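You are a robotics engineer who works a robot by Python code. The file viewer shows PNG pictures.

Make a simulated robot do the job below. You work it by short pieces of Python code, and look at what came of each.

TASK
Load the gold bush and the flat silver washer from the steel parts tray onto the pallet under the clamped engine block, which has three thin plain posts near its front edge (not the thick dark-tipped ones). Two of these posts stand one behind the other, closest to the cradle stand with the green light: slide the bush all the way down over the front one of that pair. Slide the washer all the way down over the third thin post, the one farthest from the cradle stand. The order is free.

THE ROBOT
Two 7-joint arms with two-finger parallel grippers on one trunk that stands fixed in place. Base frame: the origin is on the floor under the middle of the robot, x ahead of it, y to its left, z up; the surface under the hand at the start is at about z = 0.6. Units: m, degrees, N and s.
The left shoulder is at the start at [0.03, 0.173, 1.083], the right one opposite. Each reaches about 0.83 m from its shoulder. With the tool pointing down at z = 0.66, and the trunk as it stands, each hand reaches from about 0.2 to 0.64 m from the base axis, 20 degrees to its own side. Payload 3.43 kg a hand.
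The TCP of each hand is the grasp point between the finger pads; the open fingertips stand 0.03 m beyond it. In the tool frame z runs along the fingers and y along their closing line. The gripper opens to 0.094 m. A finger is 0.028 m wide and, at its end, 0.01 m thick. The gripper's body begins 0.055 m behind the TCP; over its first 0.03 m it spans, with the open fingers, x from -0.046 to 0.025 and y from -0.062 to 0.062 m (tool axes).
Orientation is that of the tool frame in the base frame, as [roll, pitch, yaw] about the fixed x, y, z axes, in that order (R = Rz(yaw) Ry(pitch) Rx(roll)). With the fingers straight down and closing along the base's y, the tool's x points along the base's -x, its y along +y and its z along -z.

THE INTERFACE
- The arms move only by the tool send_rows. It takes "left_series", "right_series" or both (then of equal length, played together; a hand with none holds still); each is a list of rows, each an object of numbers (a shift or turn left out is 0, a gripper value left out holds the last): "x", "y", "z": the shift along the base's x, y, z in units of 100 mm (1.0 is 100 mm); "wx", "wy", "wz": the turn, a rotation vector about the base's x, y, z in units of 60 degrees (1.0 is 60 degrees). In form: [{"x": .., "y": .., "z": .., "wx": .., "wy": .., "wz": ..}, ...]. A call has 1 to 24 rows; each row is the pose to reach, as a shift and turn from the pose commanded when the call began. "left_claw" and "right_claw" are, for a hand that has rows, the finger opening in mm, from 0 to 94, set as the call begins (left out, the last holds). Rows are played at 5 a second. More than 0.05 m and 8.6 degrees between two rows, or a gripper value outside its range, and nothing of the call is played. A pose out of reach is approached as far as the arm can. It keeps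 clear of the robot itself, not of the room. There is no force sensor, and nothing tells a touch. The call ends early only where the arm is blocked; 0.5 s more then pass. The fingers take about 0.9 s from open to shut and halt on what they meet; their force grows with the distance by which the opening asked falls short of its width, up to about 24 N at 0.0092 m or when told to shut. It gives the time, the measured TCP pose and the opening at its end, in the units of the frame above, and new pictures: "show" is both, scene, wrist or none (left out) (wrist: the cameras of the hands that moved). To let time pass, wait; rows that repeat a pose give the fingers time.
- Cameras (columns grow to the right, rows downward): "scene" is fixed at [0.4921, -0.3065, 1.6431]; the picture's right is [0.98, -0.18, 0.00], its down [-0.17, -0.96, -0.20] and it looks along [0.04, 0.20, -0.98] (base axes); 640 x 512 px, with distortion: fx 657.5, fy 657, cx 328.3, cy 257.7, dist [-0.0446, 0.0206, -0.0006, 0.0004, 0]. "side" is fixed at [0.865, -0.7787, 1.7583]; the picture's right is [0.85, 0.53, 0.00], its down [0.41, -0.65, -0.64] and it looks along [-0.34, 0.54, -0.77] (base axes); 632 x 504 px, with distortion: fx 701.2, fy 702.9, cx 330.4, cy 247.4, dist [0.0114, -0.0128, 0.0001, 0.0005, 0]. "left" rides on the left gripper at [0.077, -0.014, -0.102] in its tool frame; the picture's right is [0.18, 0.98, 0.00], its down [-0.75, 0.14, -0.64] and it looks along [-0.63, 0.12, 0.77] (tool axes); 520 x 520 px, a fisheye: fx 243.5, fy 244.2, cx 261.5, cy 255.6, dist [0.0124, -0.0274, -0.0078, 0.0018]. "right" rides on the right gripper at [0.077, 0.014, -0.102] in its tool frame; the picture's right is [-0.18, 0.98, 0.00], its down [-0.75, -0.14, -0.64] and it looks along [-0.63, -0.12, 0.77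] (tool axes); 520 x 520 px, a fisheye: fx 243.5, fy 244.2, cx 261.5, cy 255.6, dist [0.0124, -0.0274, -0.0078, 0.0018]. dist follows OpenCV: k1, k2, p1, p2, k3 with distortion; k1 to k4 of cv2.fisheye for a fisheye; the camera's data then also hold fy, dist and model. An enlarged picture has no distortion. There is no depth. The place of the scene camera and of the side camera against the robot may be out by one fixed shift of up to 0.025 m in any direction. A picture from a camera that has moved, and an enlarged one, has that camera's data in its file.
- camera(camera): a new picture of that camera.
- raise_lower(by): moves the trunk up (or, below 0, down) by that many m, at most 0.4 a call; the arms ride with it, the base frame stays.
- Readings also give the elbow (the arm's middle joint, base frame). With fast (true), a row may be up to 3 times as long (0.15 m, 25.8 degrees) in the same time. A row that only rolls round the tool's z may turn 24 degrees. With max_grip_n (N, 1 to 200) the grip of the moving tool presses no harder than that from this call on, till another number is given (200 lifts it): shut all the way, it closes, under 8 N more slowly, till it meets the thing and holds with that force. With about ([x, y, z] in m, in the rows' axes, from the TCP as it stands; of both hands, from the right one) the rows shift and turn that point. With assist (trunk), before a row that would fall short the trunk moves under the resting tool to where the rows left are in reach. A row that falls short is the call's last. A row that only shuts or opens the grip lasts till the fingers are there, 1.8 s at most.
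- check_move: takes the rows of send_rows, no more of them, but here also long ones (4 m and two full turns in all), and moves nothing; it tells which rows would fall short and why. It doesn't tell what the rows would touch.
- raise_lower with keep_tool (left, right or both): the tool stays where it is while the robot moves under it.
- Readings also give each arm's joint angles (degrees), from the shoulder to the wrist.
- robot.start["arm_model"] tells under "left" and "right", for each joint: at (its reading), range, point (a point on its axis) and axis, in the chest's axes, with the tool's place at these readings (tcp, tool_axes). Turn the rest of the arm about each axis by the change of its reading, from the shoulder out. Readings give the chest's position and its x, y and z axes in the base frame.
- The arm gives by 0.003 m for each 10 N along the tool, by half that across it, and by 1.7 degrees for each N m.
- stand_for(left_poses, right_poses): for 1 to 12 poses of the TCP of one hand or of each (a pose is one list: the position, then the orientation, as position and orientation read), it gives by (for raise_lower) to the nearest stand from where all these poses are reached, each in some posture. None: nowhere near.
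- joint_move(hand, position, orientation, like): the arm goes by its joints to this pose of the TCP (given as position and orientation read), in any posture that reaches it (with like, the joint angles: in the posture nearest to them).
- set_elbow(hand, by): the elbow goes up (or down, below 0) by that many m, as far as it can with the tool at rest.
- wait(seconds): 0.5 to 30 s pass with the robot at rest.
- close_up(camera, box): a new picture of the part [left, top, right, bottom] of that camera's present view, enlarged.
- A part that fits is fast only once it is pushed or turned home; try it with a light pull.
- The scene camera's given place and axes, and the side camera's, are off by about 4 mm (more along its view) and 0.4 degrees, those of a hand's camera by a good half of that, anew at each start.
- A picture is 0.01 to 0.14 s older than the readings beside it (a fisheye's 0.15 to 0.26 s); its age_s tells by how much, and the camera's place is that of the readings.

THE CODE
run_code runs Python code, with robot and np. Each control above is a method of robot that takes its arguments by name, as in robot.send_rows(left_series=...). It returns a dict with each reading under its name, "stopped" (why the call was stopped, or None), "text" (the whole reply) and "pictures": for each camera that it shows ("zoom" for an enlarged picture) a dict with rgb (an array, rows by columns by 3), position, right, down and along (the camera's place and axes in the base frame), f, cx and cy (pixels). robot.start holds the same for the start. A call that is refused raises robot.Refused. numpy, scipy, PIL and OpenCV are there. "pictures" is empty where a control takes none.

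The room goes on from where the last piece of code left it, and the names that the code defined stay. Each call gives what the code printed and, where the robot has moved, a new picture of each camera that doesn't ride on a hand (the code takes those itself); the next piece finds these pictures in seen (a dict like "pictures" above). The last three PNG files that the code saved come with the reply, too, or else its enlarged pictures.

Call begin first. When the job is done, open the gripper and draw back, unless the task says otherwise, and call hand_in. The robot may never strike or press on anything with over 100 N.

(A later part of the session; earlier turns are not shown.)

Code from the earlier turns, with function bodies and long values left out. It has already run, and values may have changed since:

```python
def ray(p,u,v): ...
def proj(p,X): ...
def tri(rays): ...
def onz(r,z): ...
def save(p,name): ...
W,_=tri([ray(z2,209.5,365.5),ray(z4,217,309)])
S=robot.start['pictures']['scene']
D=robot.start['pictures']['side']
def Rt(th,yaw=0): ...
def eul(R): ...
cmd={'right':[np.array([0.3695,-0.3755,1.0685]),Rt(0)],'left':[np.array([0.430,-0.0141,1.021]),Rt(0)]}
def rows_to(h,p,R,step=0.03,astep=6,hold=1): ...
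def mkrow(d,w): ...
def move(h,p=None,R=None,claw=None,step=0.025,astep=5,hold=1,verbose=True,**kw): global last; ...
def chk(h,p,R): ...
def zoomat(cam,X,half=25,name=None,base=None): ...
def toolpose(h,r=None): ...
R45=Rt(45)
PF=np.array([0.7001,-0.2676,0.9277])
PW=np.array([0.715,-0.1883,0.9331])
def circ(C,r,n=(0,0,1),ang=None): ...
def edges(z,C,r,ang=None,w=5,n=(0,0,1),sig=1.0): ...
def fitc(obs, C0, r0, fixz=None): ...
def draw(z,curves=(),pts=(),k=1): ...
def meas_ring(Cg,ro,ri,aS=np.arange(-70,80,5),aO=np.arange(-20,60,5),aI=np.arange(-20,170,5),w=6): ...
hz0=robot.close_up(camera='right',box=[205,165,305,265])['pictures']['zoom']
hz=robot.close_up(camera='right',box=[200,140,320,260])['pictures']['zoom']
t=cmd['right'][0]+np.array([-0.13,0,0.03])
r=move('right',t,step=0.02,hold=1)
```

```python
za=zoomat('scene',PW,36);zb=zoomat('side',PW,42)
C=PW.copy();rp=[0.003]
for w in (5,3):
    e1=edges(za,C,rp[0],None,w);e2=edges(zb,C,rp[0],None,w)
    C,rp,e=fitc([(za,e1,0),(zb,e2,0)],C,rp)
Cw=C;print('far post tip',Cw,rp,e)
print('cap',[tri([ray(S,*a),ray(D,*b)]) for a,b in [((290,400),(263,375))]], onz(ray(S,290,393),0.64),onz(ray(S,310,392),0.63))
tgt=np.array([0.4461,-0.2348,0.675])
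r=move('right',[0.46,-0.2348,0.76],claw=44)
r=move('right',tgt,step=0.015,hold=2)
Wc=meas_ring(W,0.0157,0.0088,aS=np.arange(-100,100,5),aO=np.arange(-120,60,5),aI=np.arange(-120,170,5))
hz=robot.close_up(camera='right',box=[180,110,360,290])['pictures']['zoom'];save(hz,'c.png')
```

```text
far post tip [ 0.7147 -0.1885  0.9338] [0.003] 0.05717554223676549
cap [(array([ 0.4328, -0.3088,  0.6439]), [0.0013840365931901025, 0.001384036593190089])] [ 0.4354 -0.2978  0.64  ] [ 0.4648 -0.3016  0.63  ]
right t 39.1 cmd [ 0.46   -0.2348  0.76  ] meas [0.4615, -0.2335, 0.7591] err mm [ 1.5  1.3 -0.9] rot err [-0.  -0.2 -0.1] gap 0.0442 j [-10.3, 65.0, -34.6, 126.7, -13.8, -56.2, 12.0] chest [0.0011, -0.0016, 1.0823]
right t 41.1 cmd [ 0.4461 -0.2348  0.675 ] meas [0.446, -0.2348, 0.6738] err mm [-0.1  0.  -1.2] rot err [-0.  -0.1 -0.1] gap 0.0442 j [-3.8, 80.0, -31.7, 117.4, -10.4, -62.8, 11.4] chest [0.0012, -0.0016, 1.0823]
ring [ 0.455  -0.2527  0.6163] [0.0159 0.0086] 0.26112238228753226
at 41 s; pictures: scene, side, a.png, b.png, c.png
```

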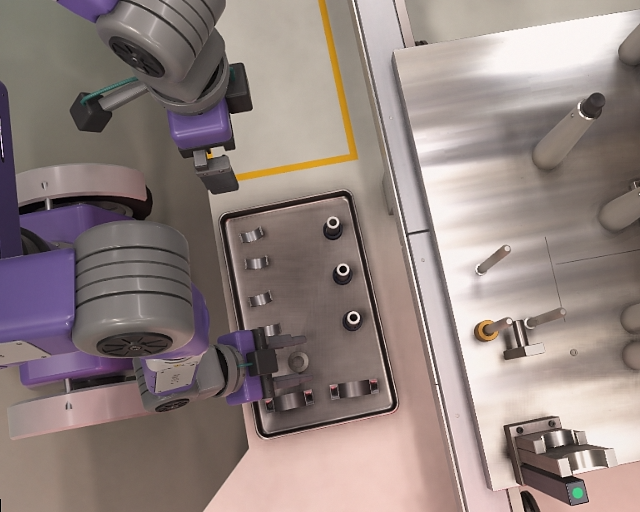

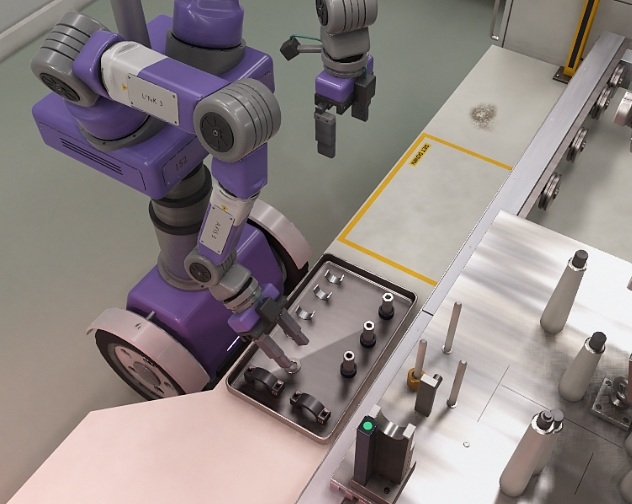

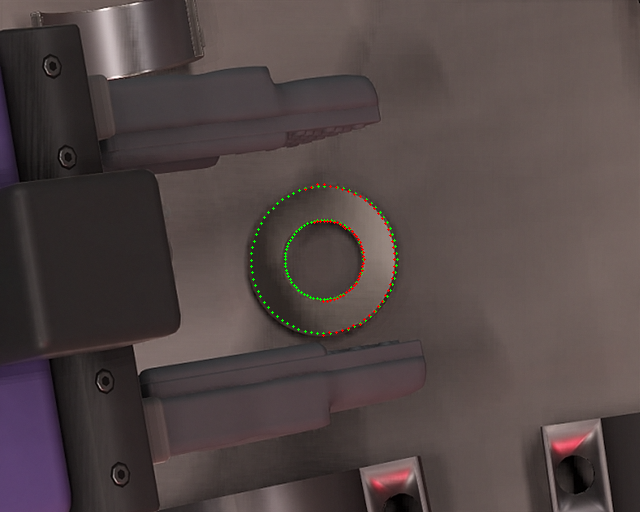

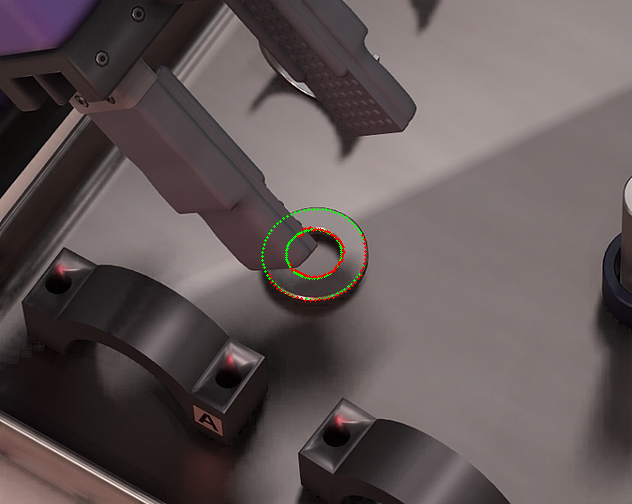

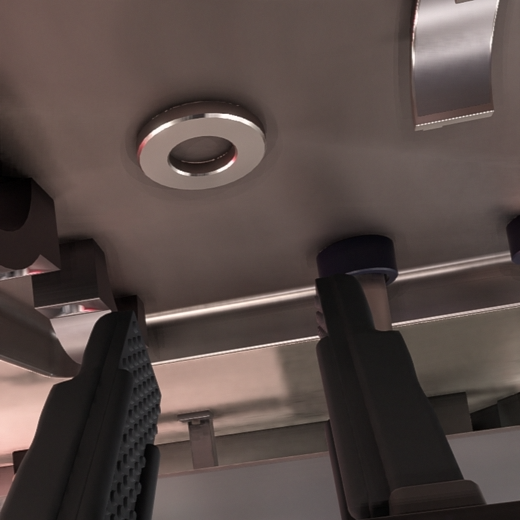

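```python
t=cmd['right'][0].copy();t[2]=0.643
r=move('right',t,step=0.006,hold=2)
za=zoomat('scene',W,30,'a.png');zb=zoomat('side',W,30,'b.png')
hz=robot.close_up(camera='right',box=[195,145,335,285])['pictures']['zoom'];save(hz,'c.png')
```

```text
right t 42.7 cmd [ 0.4461 -0.2348  0.643 ] meas [0.446, -0.2346, 0.6418] err mm [-0.1  0.2 -1.2] rot err [-0.  -0.1  0. ] gap 0.0442 j [-1.4, 85.0, -30.6, 112.1, -9.4, -63.0, 10.8] chest [0.001, -0.0015, 1.0823]
at 43 s; pictures: scene, side, a.png, b.png, c.png
```

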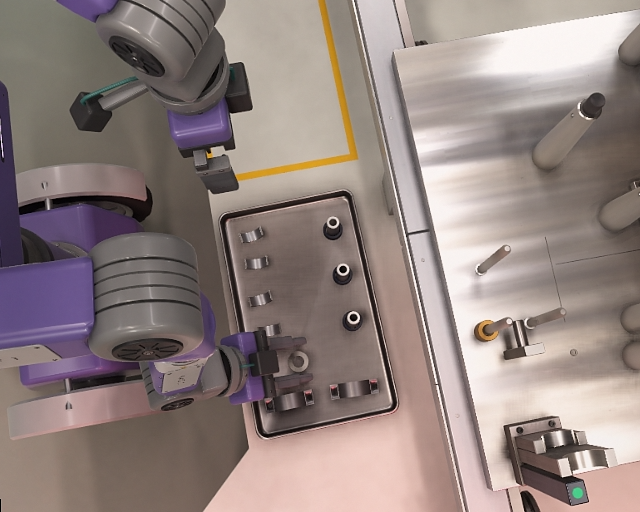

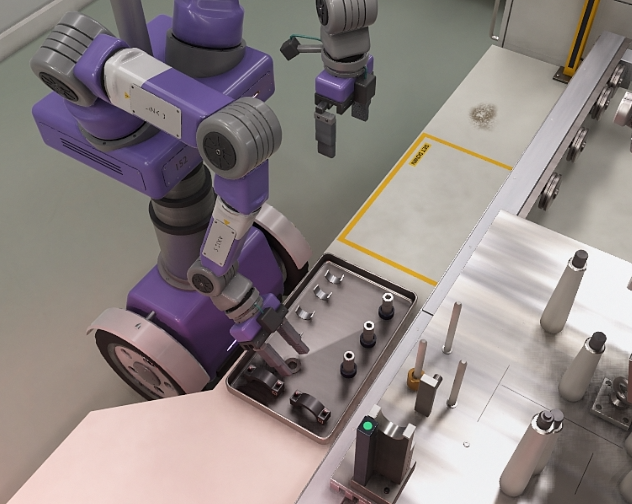

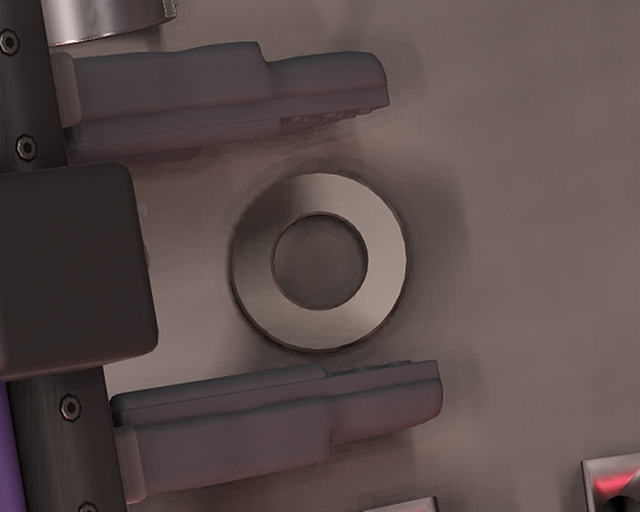

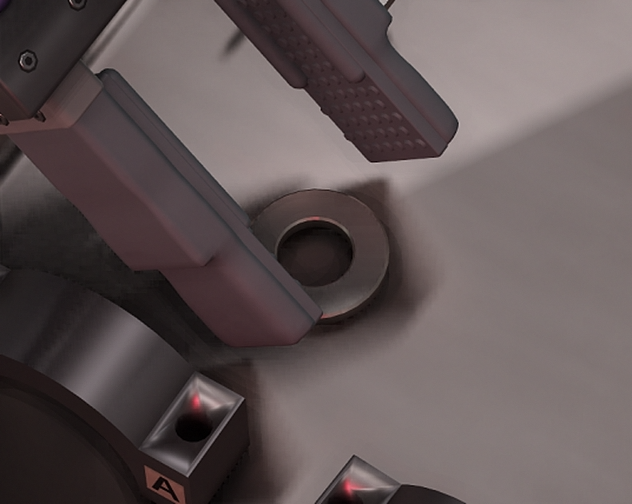

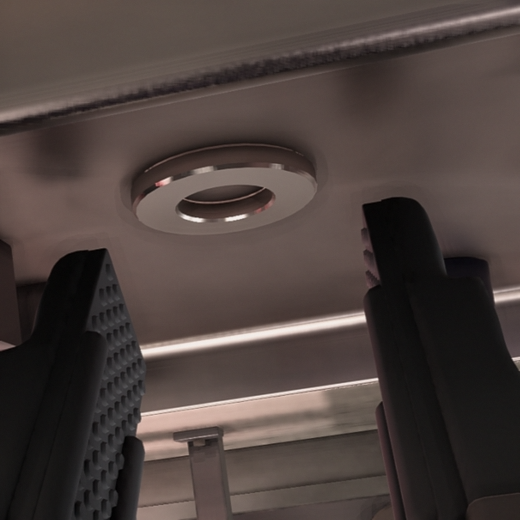

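```python
U1,e1=tri([ray(za,389,105),ray(zb,440,156)]);U2,e2=tri([ray(za,437,360),ray(zb,322,316)])
o,d=ray(zb,371,162);L1=o+d*(U1[1]-o[1])/d[1]
Wt,e=tri([ray(za,319.5,261),ray(zb,315,252.5)])
print(U1,U2,e1,e2,'lower',L1,np.linalg.norm(L1-U1),'washer',Wt,e)
print('lower corner - washer top',(L1-Wt)*1000,'mid y - washer y',((U1+U2)/2-Wt)*1000)
# hand camera: scale from washer diameter
pxmm=(318-131)/32.0
print('washer thickness approx',21/pxmm, 'corner above washer top', ((249+203)/2-200)/pxmm)
```

```text
[ 0.4729 -0.2287  0.6394] [ 0.4733 -0.2748  0.639 ] [0.0004757899277921239, 0.00047578992779203315] [2.1996838678023996e-05, 2.1996838678080787e-05] lower [ 0.4547 -0.2287  0.6209] 0.025948867362760628 washer [ 0.4551 -0.2526  0.6168] [0.0003327396739589579, 0.00033273967395887956]
lower corner - washer top [-0.4357 23.901   4.1691] mid y - washer y [17.9856  0.8617 22.4142]
washer thickness approx 3.593582887700535 corner above washer top 4.449197860962567
at 43 s; pictures: none, as the robot has not moved
```

```python
t=cmd['right'][0]+np.array([0.0004,-0.0009,-0.0075])
r=move('right',t,step=0.002,hold=3,claw=39)
za=zoomat('scene',W,30,'a.png');zb=zoomat('side',W,30,'b.png')
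hz=robot.close_up(camera='right',box=[205,150,315,260])['pictures']['zoom'];save(hz,'c.png')
```

```text
right t 44.2 cmd [ 0.4465 -0.2357  0.6355] meas [0.4464, -0.2357, 0.6348] err mm [-0.1  0.  -0.7] rot err [-0.  -0.1  0. ] gap 0.0392 j [-0.7, 86.1, -30.5, 110.7, -9.3, -62.9, 10.8] chest [0.001, -0.0015, 1.0823]
at 44 s; pictures: scene, side, a.png, b.png, c.png
```

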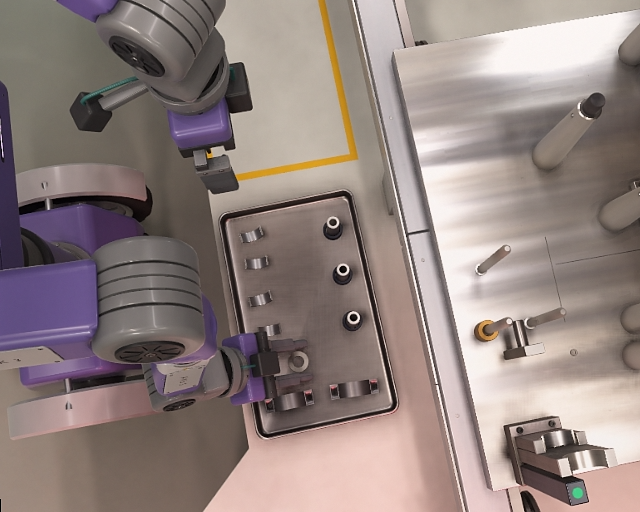

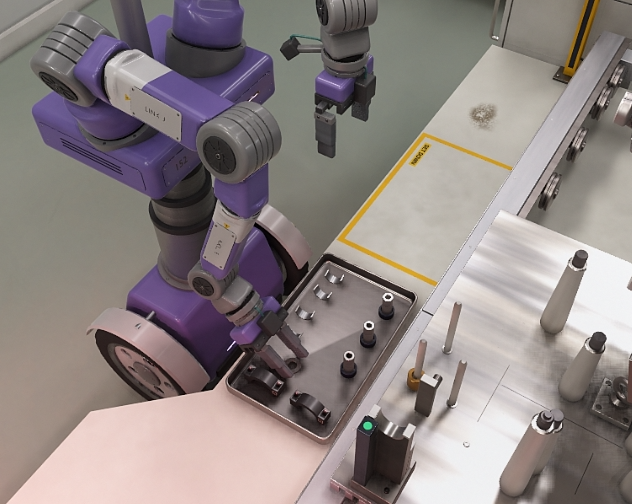

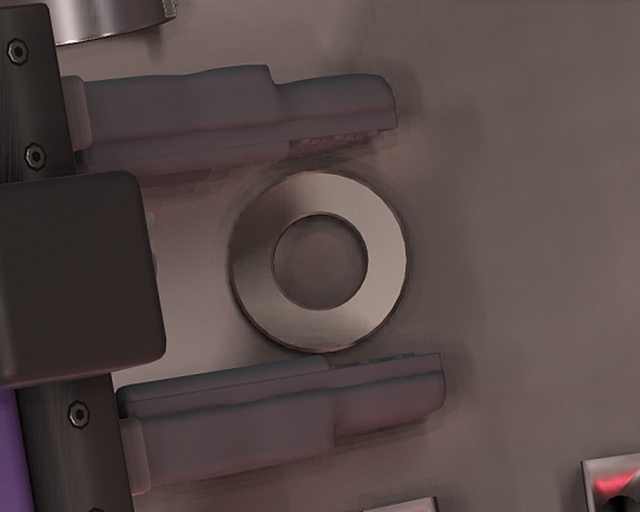

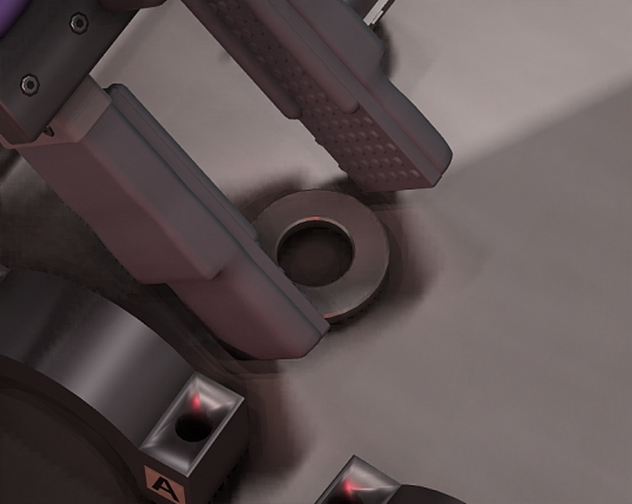

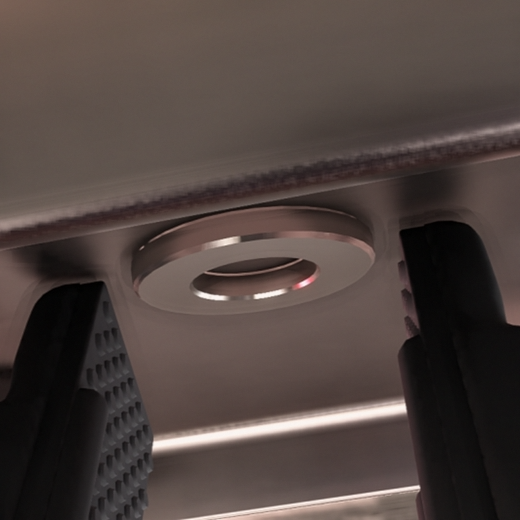

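```python
t=cmd['right'][0]+np.array([0.0,0,-0.001])
r=move('right',t,step=0.002,hold=2)
h0=robot.close_up(camera='right',box=[205,150,315,260])['pictures']['zoom']
r=move('right',claw=0,hold=6,max_grip_n=15)
h1=robot.close_up(camera='right',box=[205,150,315,260])['pictures']['zoom']
t=cmd['right'][0]+np.array([0.0,0,0.010])
r=move('right',t,step=0.002,hold=2)
za=zoomat('scene',W+[0,0,0.01],30,'a.png');zb=zoomat('side',W+[0,0,0.01],30,'b.png')
h2=robot.close_up(camera='right',box=[205,150,315,260])['pictures']['zoom'];save(np.hstack([h0['rgb'],h1['rgb'],h2['rgb']]),'c.png')
```

```text
right t 44.9 cmd [ 0.4465 -0.2357  0.6345] meas [0.4465, -0.2356, 0.6346] err mm [0.  0.1 0.1] rot err [ 0.  -0.4 -0. ] gap 0.0392 j [-0.7, 86.2, -30.5, 110.6, -9.3, -63.0, 10.7] chest [0.0009, -0.0014, 1.0823]
right t 47.1 cmd [ 0.4465 -0.2357  0.6345] meas [0.4462, -0.2351, 0.6349] err mm [-0.3  0.6  0.4] rot err [-0.07 -0.2   0.03] gap 0.0322 j [-0.7, 86.1, -30.5, 110.6, -9.2, -62.8, 10.7] chest [0.0008, -0.0015, 1.0823]
right t 48.8 cmd [ 0.4465 -0.2357  0.6445] meas [0.4455, -0.2369, 0.6432] err mm [-1.  -1.2 -1.3] rot err [-0.07 -0.1  -0.07] gap 0.0323 j [-1.3, 84.6, -30.7, 112.2, -9.6, -62.7, 10.7] chest [0.001, -0.0015, 1.0823]
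at 49 s; pictures: scene, side, a.png, b.png, c.png
```

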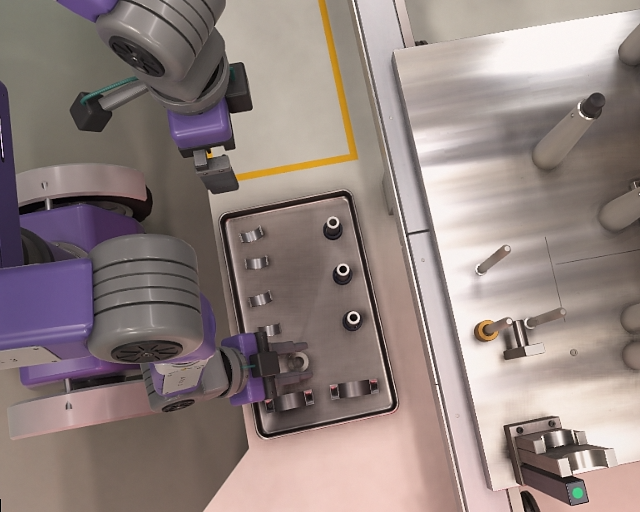

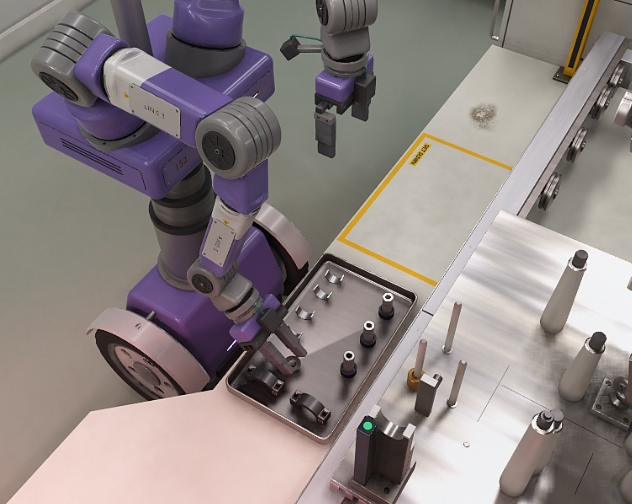

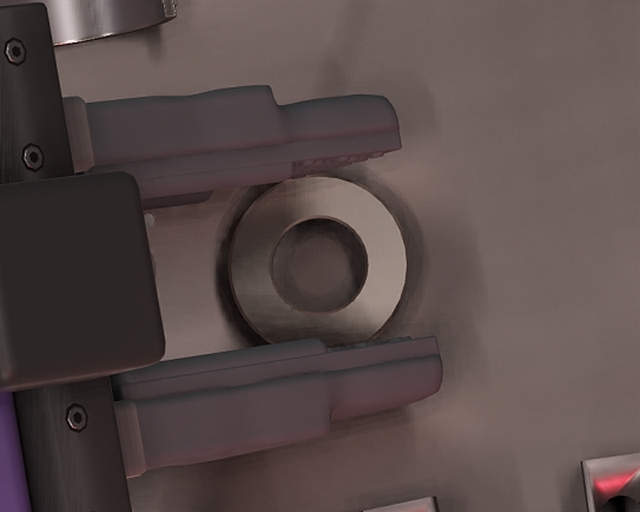

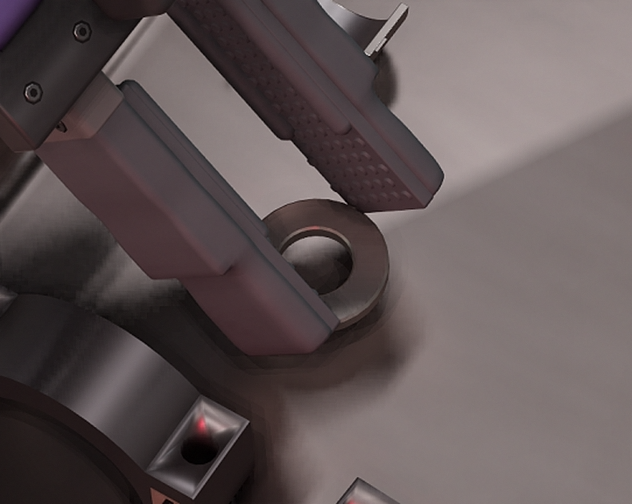

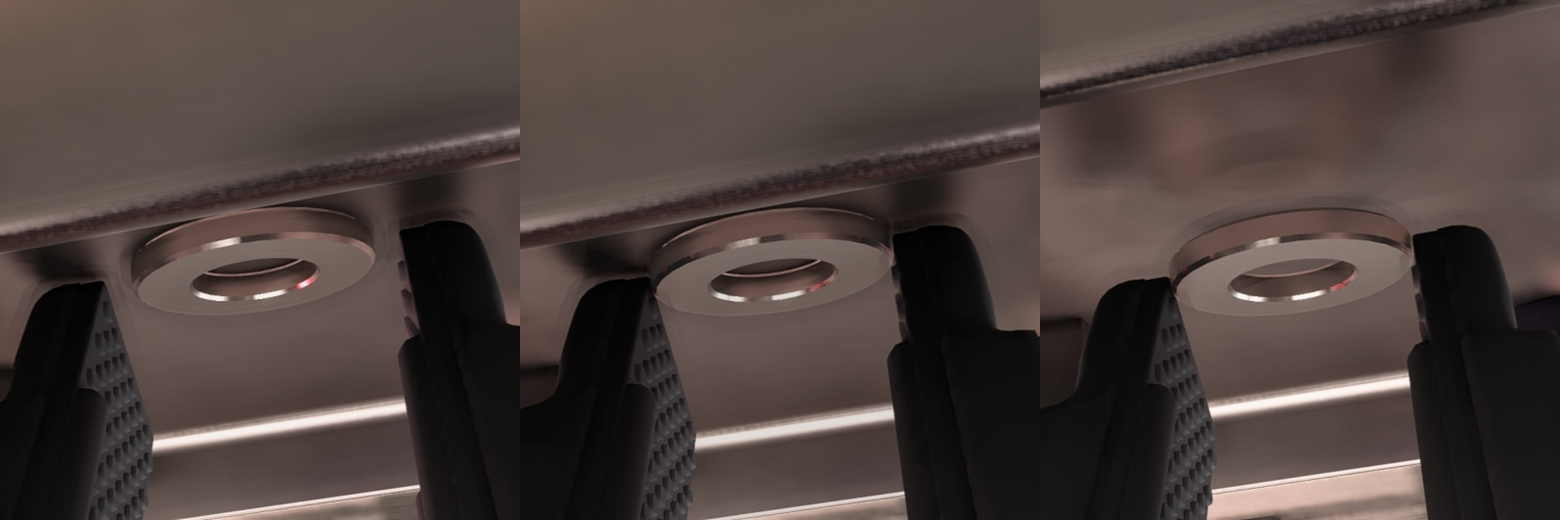

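```python
r=move('right',[0.4465,-0.2357,0.70],step=0.01,hold=0)
r=move('right',[0.52,-0.235,1.0],step=0.018,hold=1)
hA=robot.close_up(camera='right',box=[205,150,315,260])['pictures']['zoom']
print(chk('right',[0.7058,-0.1735,1.0],R45))
r=move('right',[0.7058,-0.1735,1.0],step=0.013,hold=1)
r=move('right',[0.7058,-0.1735,0.9785],step=0.006,hold=2)
Cg=Cw+[0,0,0.025]
za=zoomat('scene',Cg,36,'a.png');zb=zoomat('side',Cg,42,'b.png')
hz=robot.close_up(camera='right',box=[205,150,315,260])['pictures']['zoom'];save(np.hstack([hA['rgb'],hz['rgb']]),'c.png')
```

```text
right t 50.4 cmd [ 0.4465 -0.2357  0.7   ] meas [0.4468, -0.2361, 0.6992] err mm [ 0.3 -0.4 -0.8] rot err [ 0.  -0.1  0. ] gap 0.0323 j [-5.7, 75.0, -32.5, 121.7, -11.6, -61.7, 11.3] chest [-0.0001, -0.0001, 1.0793]
right t 54.5 cmd [ 0.52  -0.235  1.   ] meas [0.5207, -0.2336, 0.9996] err mm [ 0.7  1.4 -0.4] rot err [ 0.  -0.1  0. ] gap 0.0323 j [-29.6, 24.1, -41.8, 123.7, -20.7, -10.5, 10.9] chest [-0.0015, 0.0002, 1.0844]
every row is in reach
right t 58.4 cmd [ 0.7058 -0.1735  1.    ] meas [0.7051, -0.1743, 1.0] err mm [-0.7 -0.8  0. ] rot err [ 0.  -0.1  0. ] gap 0.0323 j [-14.1, 49.4, -20.4, 75.5, -17.5, 12.5, 14.1] chest [-0.0016, 0.0002, 1.0844]
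right t 59.6 cmd [ 0.7058 -0.1735  0.9785] meas [0.7068, -0.1744, 0.9774] err mm [ 1.  -0.9 -1.1] rot err [ 0.  -0.1  0. ] gap 0.0323 j [-13.7, 51.4, -21.0, 76.1, -17.3, 9.8, 14.6] chest [-0.0016, 0.0002, 1.0844]
at 60 s; pictures: scene, side, a.png, b.png, c.png
```

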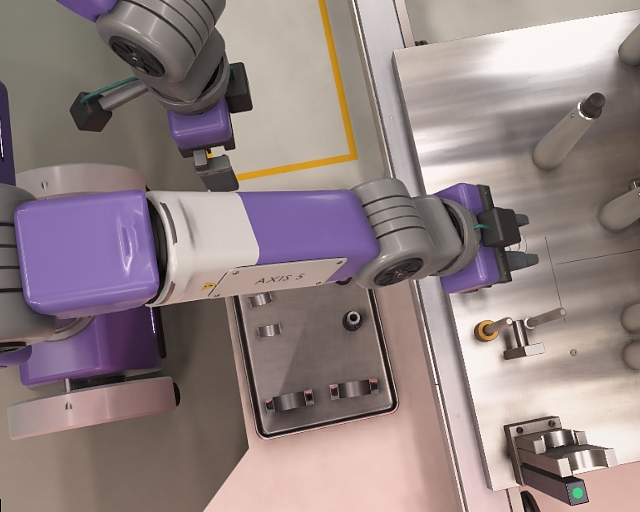

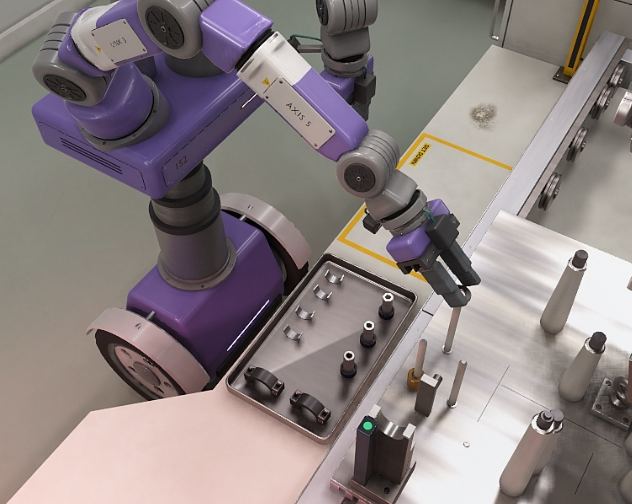

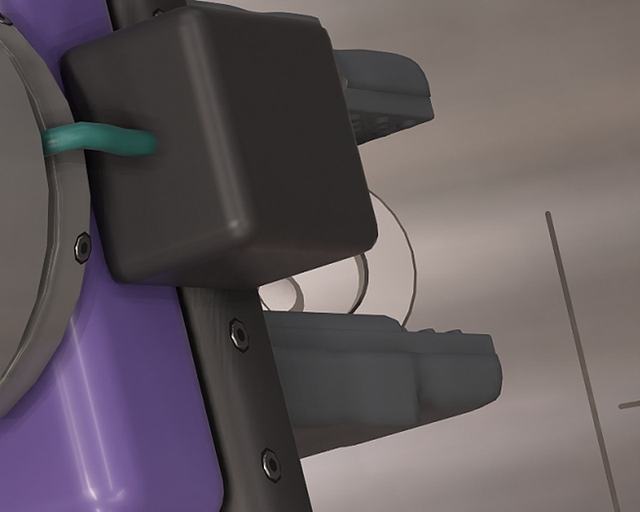

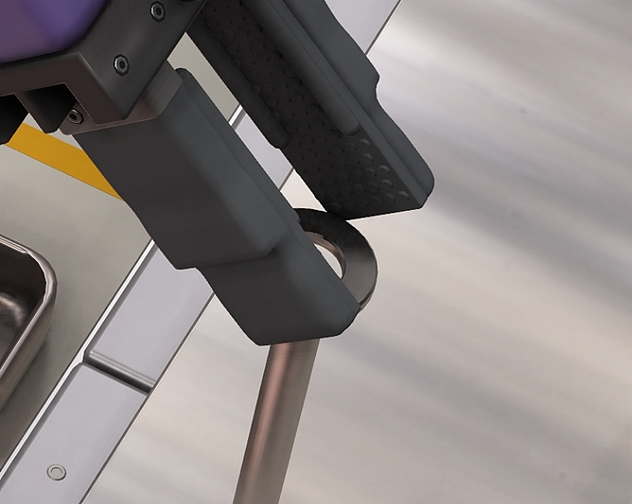

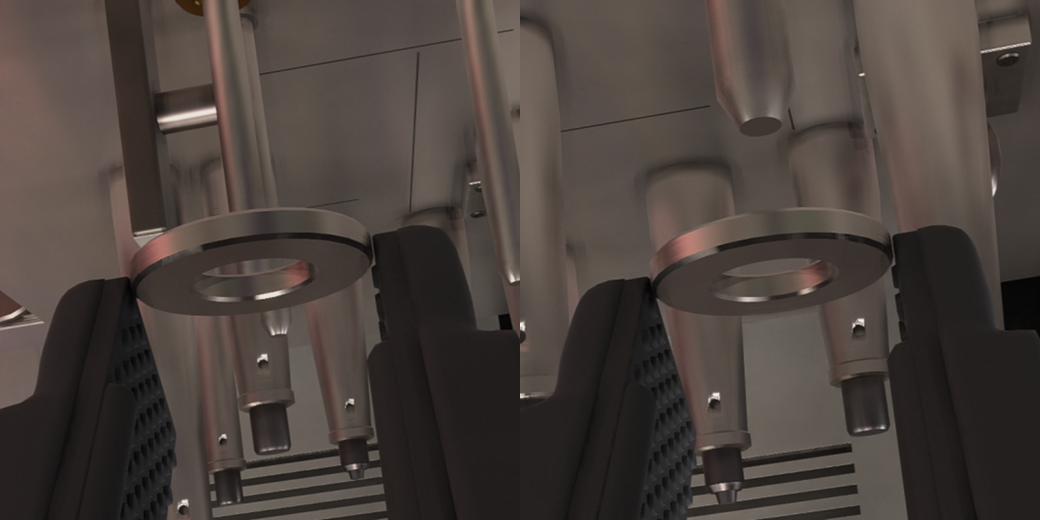

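```python
U1,e1=tri([ray(za,433,118),ray(zb,423,208)]);U2,e2=tri([ray(za,493,336),ray(zb,359,308)])
Wg=(U1+U2)/2+np.array([-0.018,0,-0.015]);print(U1,U2,e1,e2,'washer est',Wg,'post-washer',(Cw-Wg)*1000)
oa=edges(za,Wg,0.0159,np.arange(-45,30,3),8);ia=edges(za,Wg,0.0088,np.arange(-50,5,3),8)
ob=edges(zb,Wg,0.0161,np.arange(-5,70,3),6);ib=edges(zb,Wg,0.0085,np.arange(20,130,5),4)
save(draw(za,[circ(Wg,0.016),circ(Wg,0.0088),circ(Cw,0.003)],[],2),'a.png');save(draw(zb,[circ(Wg,0.016),circ(Wg,0.0088)],[],2),'b.png')
```

```text
[ 0.7325 -0.1723  0.9709] [ 0.7323 -0.2069  0.9723] [0.000227051296140263, 0.00022705129614000312] [0.00028539689122475425, 0.000285396891224811] washer est [ 0.7144 -0.1896  0.9566] post-washer [  0.2727   1.1084 -22.7933]
at 60 s; pictures: a.png, b.png
```

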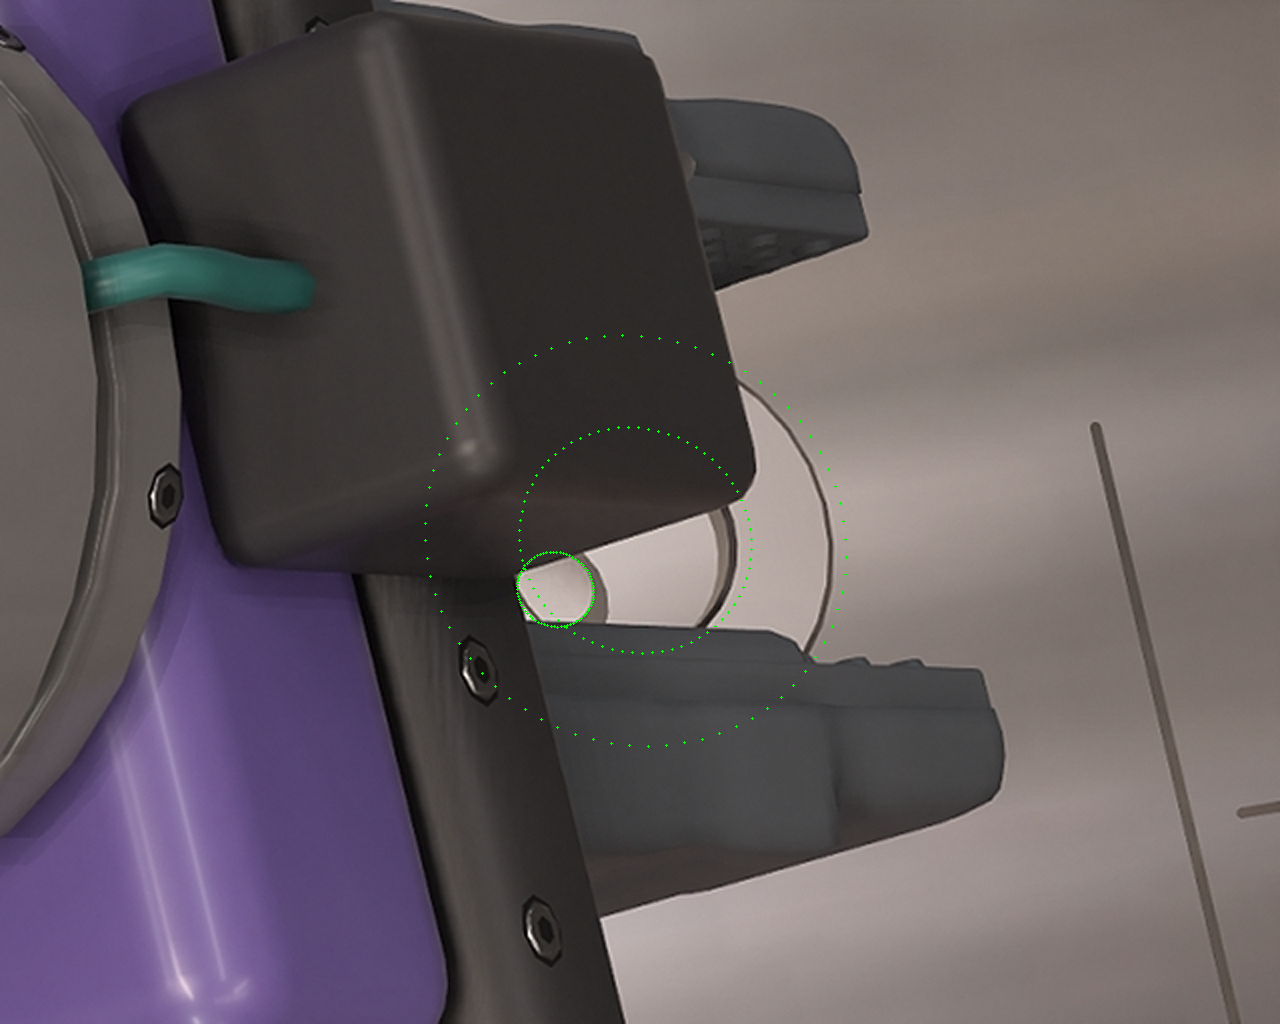

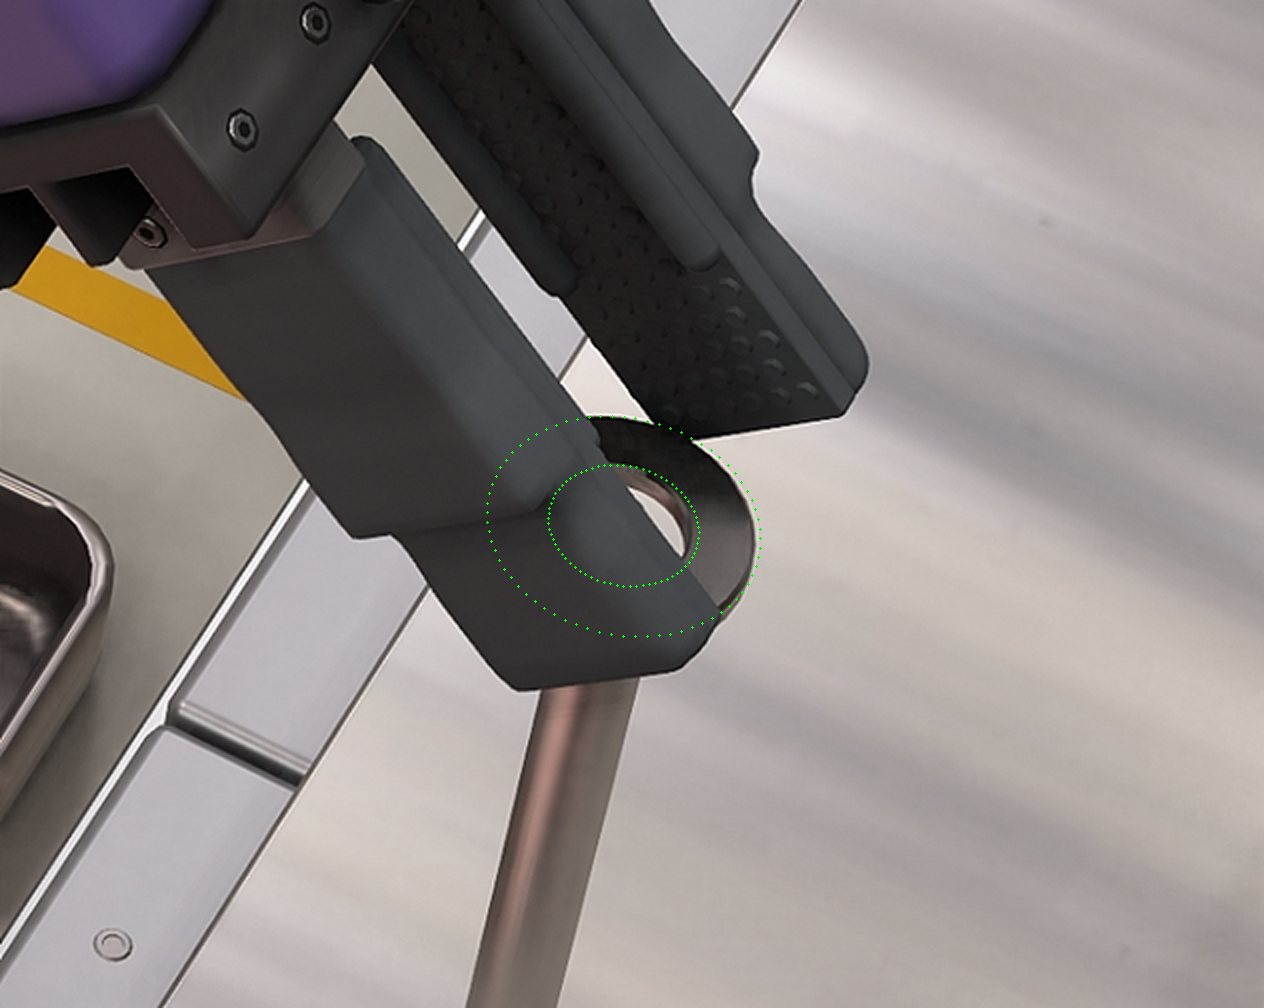

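```python
t=cmd['right'][0]+np.array([0.0013,0.0009,-0.016])
r=move('right',t,step=0.003,hold=2)
Wg2=np.array([Cw[0],Cw[1],0.9566-0.016])
za=zoomat('scene',Wg2,36);zb=zoomat('side',Wg2,42)
save(draw(za,[circ(Wg2,0.016),circ(Wg2,0.0088),circ(Cw,0.003)],[],1),'a.png');save(draw(zb,[circ(Wg2,0.016),circ(Wg2,0.0088)],[],1),'b.png')
hz=robot.close_up(camera='right',box=[205,150,315,260])['pictures']['zoom'];save(hz,'c.png')
```

```text
right t 61.3 cmd [ 0.7071 -0.1726  0.9625] meas [0.7065, -0.1715, 0.9619] err mm [-0.6  1.1 -0.6] rot err [ 0.  -0.1  0. ] gap 0.0323 j [-13.5, 53.3, -21.4, 75.9, -17.1, 8.1, 15.0] chest [-0.0016, 0.0002, 1.0844]
at 61 s; pictures: scene, side, a.png, b.png, c.png
```

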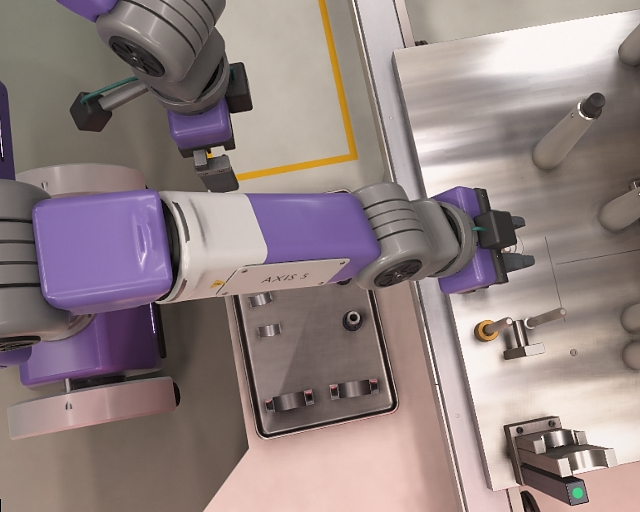

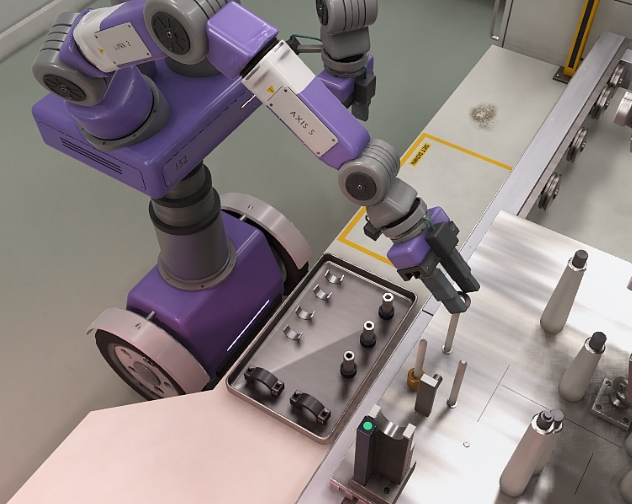

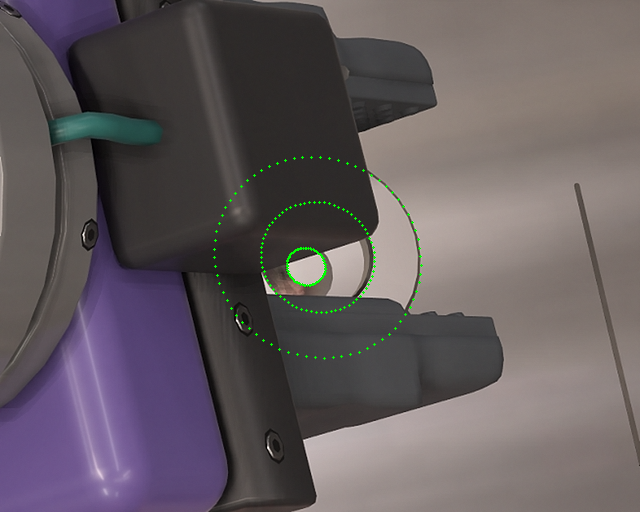

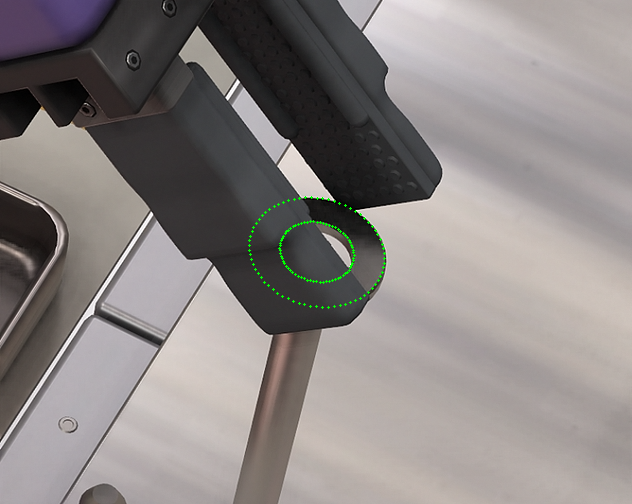

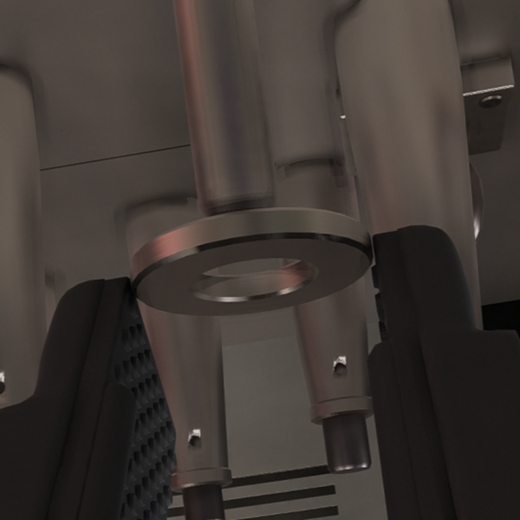

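```python
r=move('right',cmd['right'][0]+np.array([0,-0.0006,-0.001]),step=0.003,hold=1)
r=move('right',cmd['right'][0]+np.array([0,0,-0.024]),step=0.002,hold=2)
Wg3=Wg2+[0,0,-0.025]
za=zoomat('scene',Wg3,36);zb=zoomat('side',Wg3,42)
save(draw(za,[circ(Wg3,0.016),circ(Wg3,0.0088)],[],1),'a.png');save(draw(zb,[circ(Wg3,0.016),circ(Wg3,0.0088)],[],1),'b.png')
hz=robot.close_up(camera='right',box=[205,150,315,260])['pictures']['zoom'];save(hz,'c.png')
```

```text
right t 61.8 cmd [ 0.7071 -0.1732  0.9615] meas [0.7069, -0.1726, 0.9617] err mm [-0.2  0.6  0.2] rot err [ 0.  -0.1  0. ] gap 0.0323 j [-13.3, 53.3, -21.4, 76.0, -17.1, 7.9, 14.9] chest [-0.0015, 0.0002, 1.0844]
right t 64.9 cmd [ 0.7071 -0.1732  0.9375] meas [0.7084, -0.1716, 0.9383] err mm [1.3 1.6 0.8] rot err [ 0.  -0.1  0. ] gap 0.0323 j [-12.8, 55.9, -21.9, 76.0, -16.8, 5.2, 15.4] chest [-0.0016, 0.0002, 1.0844]
at 65 s; pictures: scene, side, a.png, b.png, c.png
```

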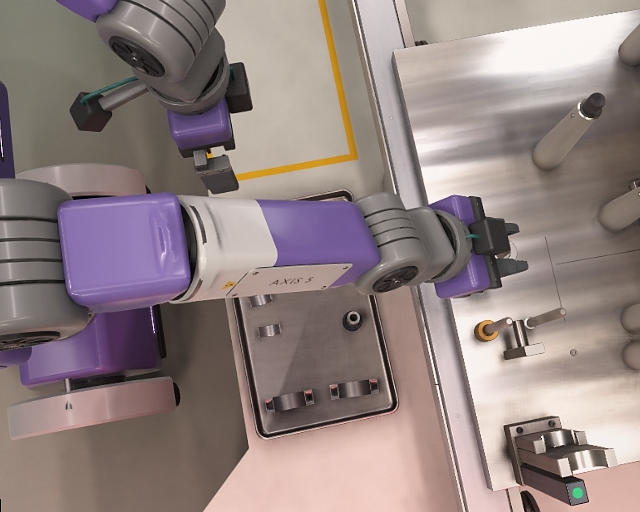

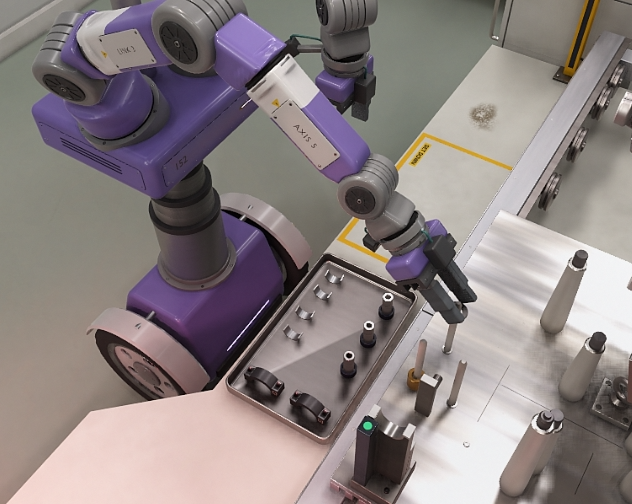

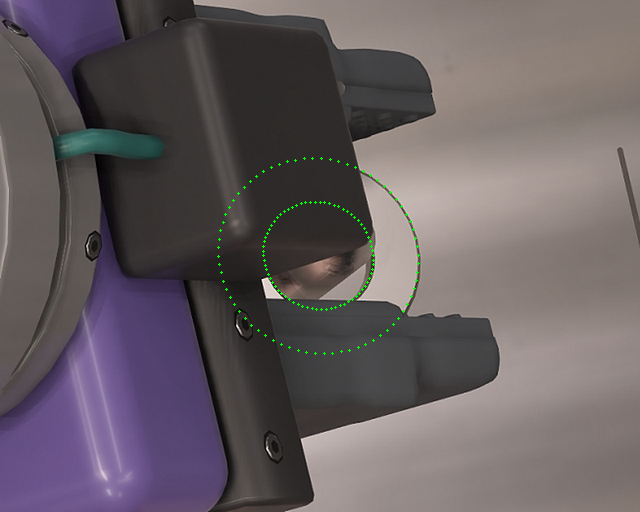

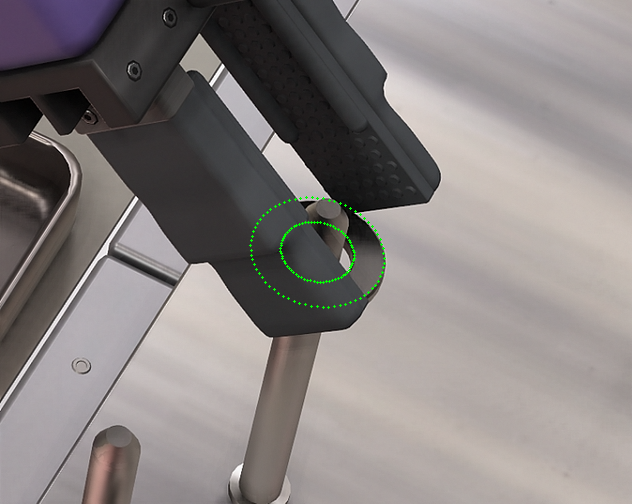

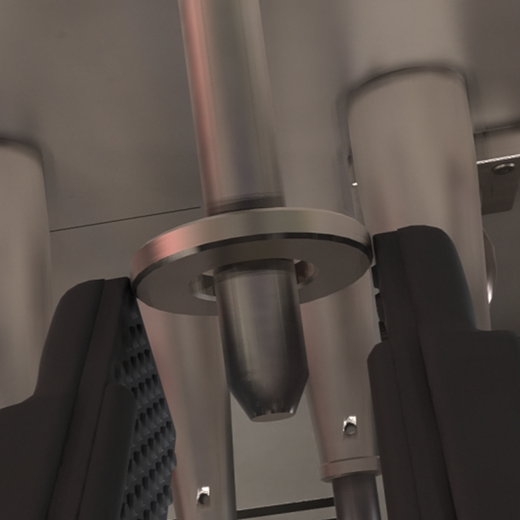

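```python
r=move('right',cmd['right'][0]+np.array([0,0,-0.065]),step=0.003,hold=2)
za=zoomat('scene',Cw+[0,0,-0.04],50,'a.png');zb=zoomat('side',Cw+[-0.01,-0.01,-0.04],65,'b.png')
hz=robot.close_up(camera='right',box=[180,120,340,280])['pictures']['zoom'];save(hz,'c.png')
```

```text
right t 69.8 cmd [ 0.7071 -0.1732  0.8725] meas [0.7079, -0.173, 0.8713] err mm [ 0.8  0.2 -1.2] rot err [ 0.  -0.1  0. ] gap 0.0321 j [-11.0, 63.5, -23.3, 74.5, -15.6, -1.2, 16.2] chest [-0.0016, 0.0003, 1.0844]
at 70 s; pictures: scene, side, a.png, b.png, c.png
```

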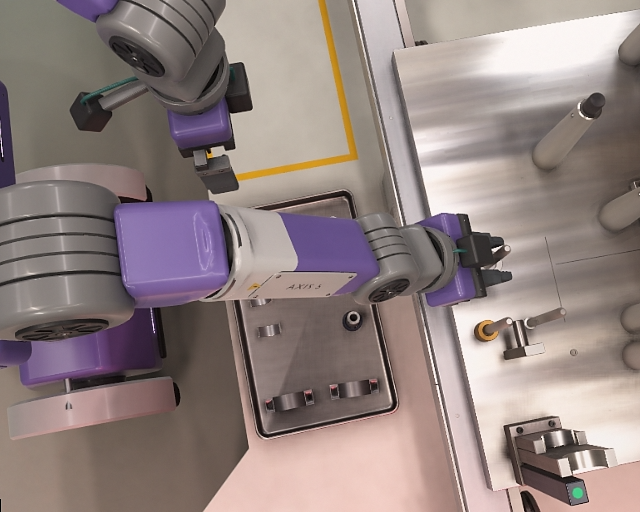

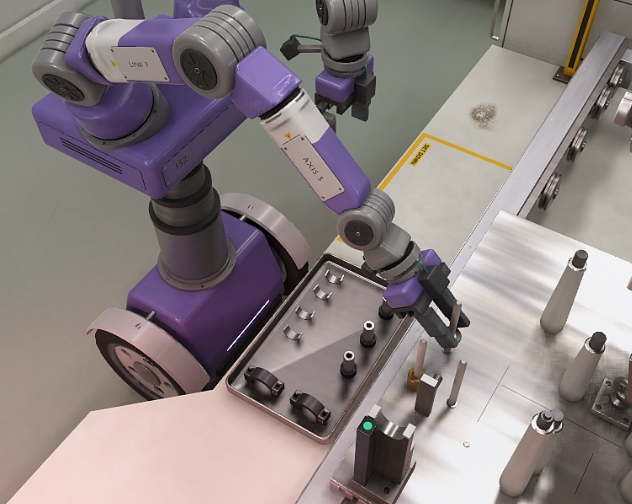

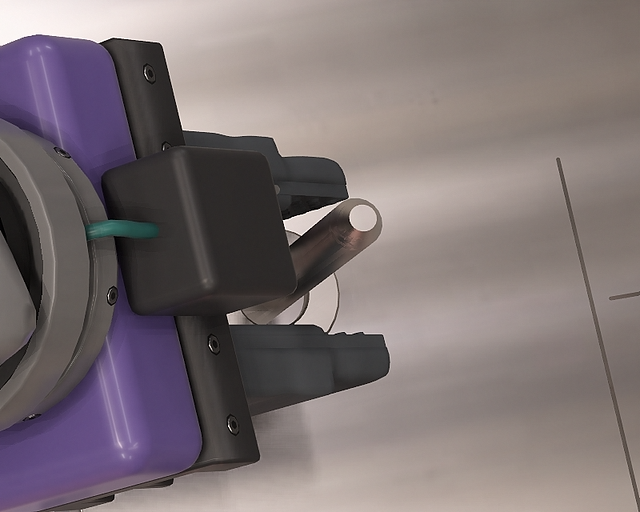

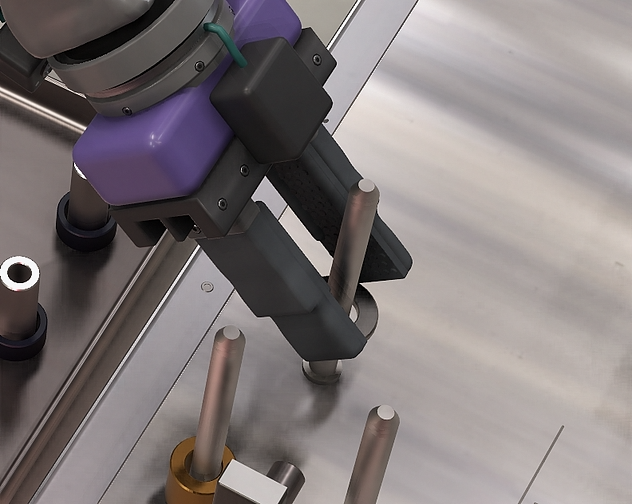

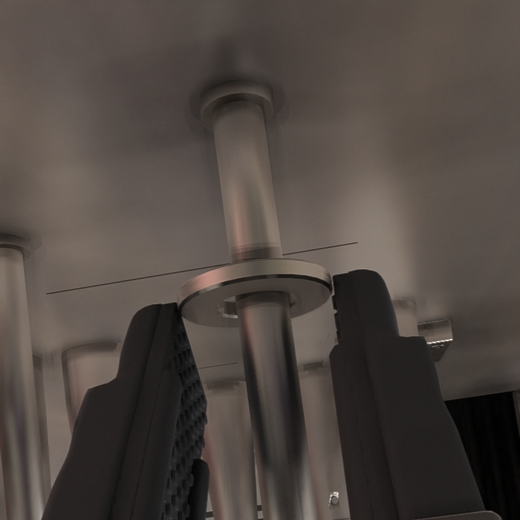

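```python
print('box corner',tri([ray(za,295,288),ray(zb,296,158)]),tri([ray(za,264,153),ray(zb,331,100)]))
r=move('right',cmd['right'][0]+np.array([0,0,-0.036]),step=0.003,hold=2)
za=zoomat('scene',Cw+[0,0,-0.08],45,'a.png');zb=zoomat('side',Cw+[-0.01,-0.01,-0.07],65,'b.png')
hz=robot.close_up(camera='right',box=[205,150,315,260])['pictures']['zoom'];save(hz,'c.png')
```

```text
box corner (array([ 0.6913, -0.2039,  0.9519]), [0.00014410663607280157, 0.00014410663607276753]) (array([ 0.691 , -0.1745,  0.9535]), [0.00015361957004911717, 0.0001536195700490341])
right t 72.9 cmd [ 0.7071 -0.1732  0.8365] meas [0.7073, -0.1733, 0.8359] err mm [ 0.2 -0.1 -0.6] rot err [ 0.  -0.1  0. ] gap 0.0321 j [-9.7, 68.2, -23.7, 72.4, -14.9, -4.0, 16.5] chest [-0.0016, 0.0002, 1.0844]
at 73 s; pictures: scene, side, a.png, b.png, c.png
```

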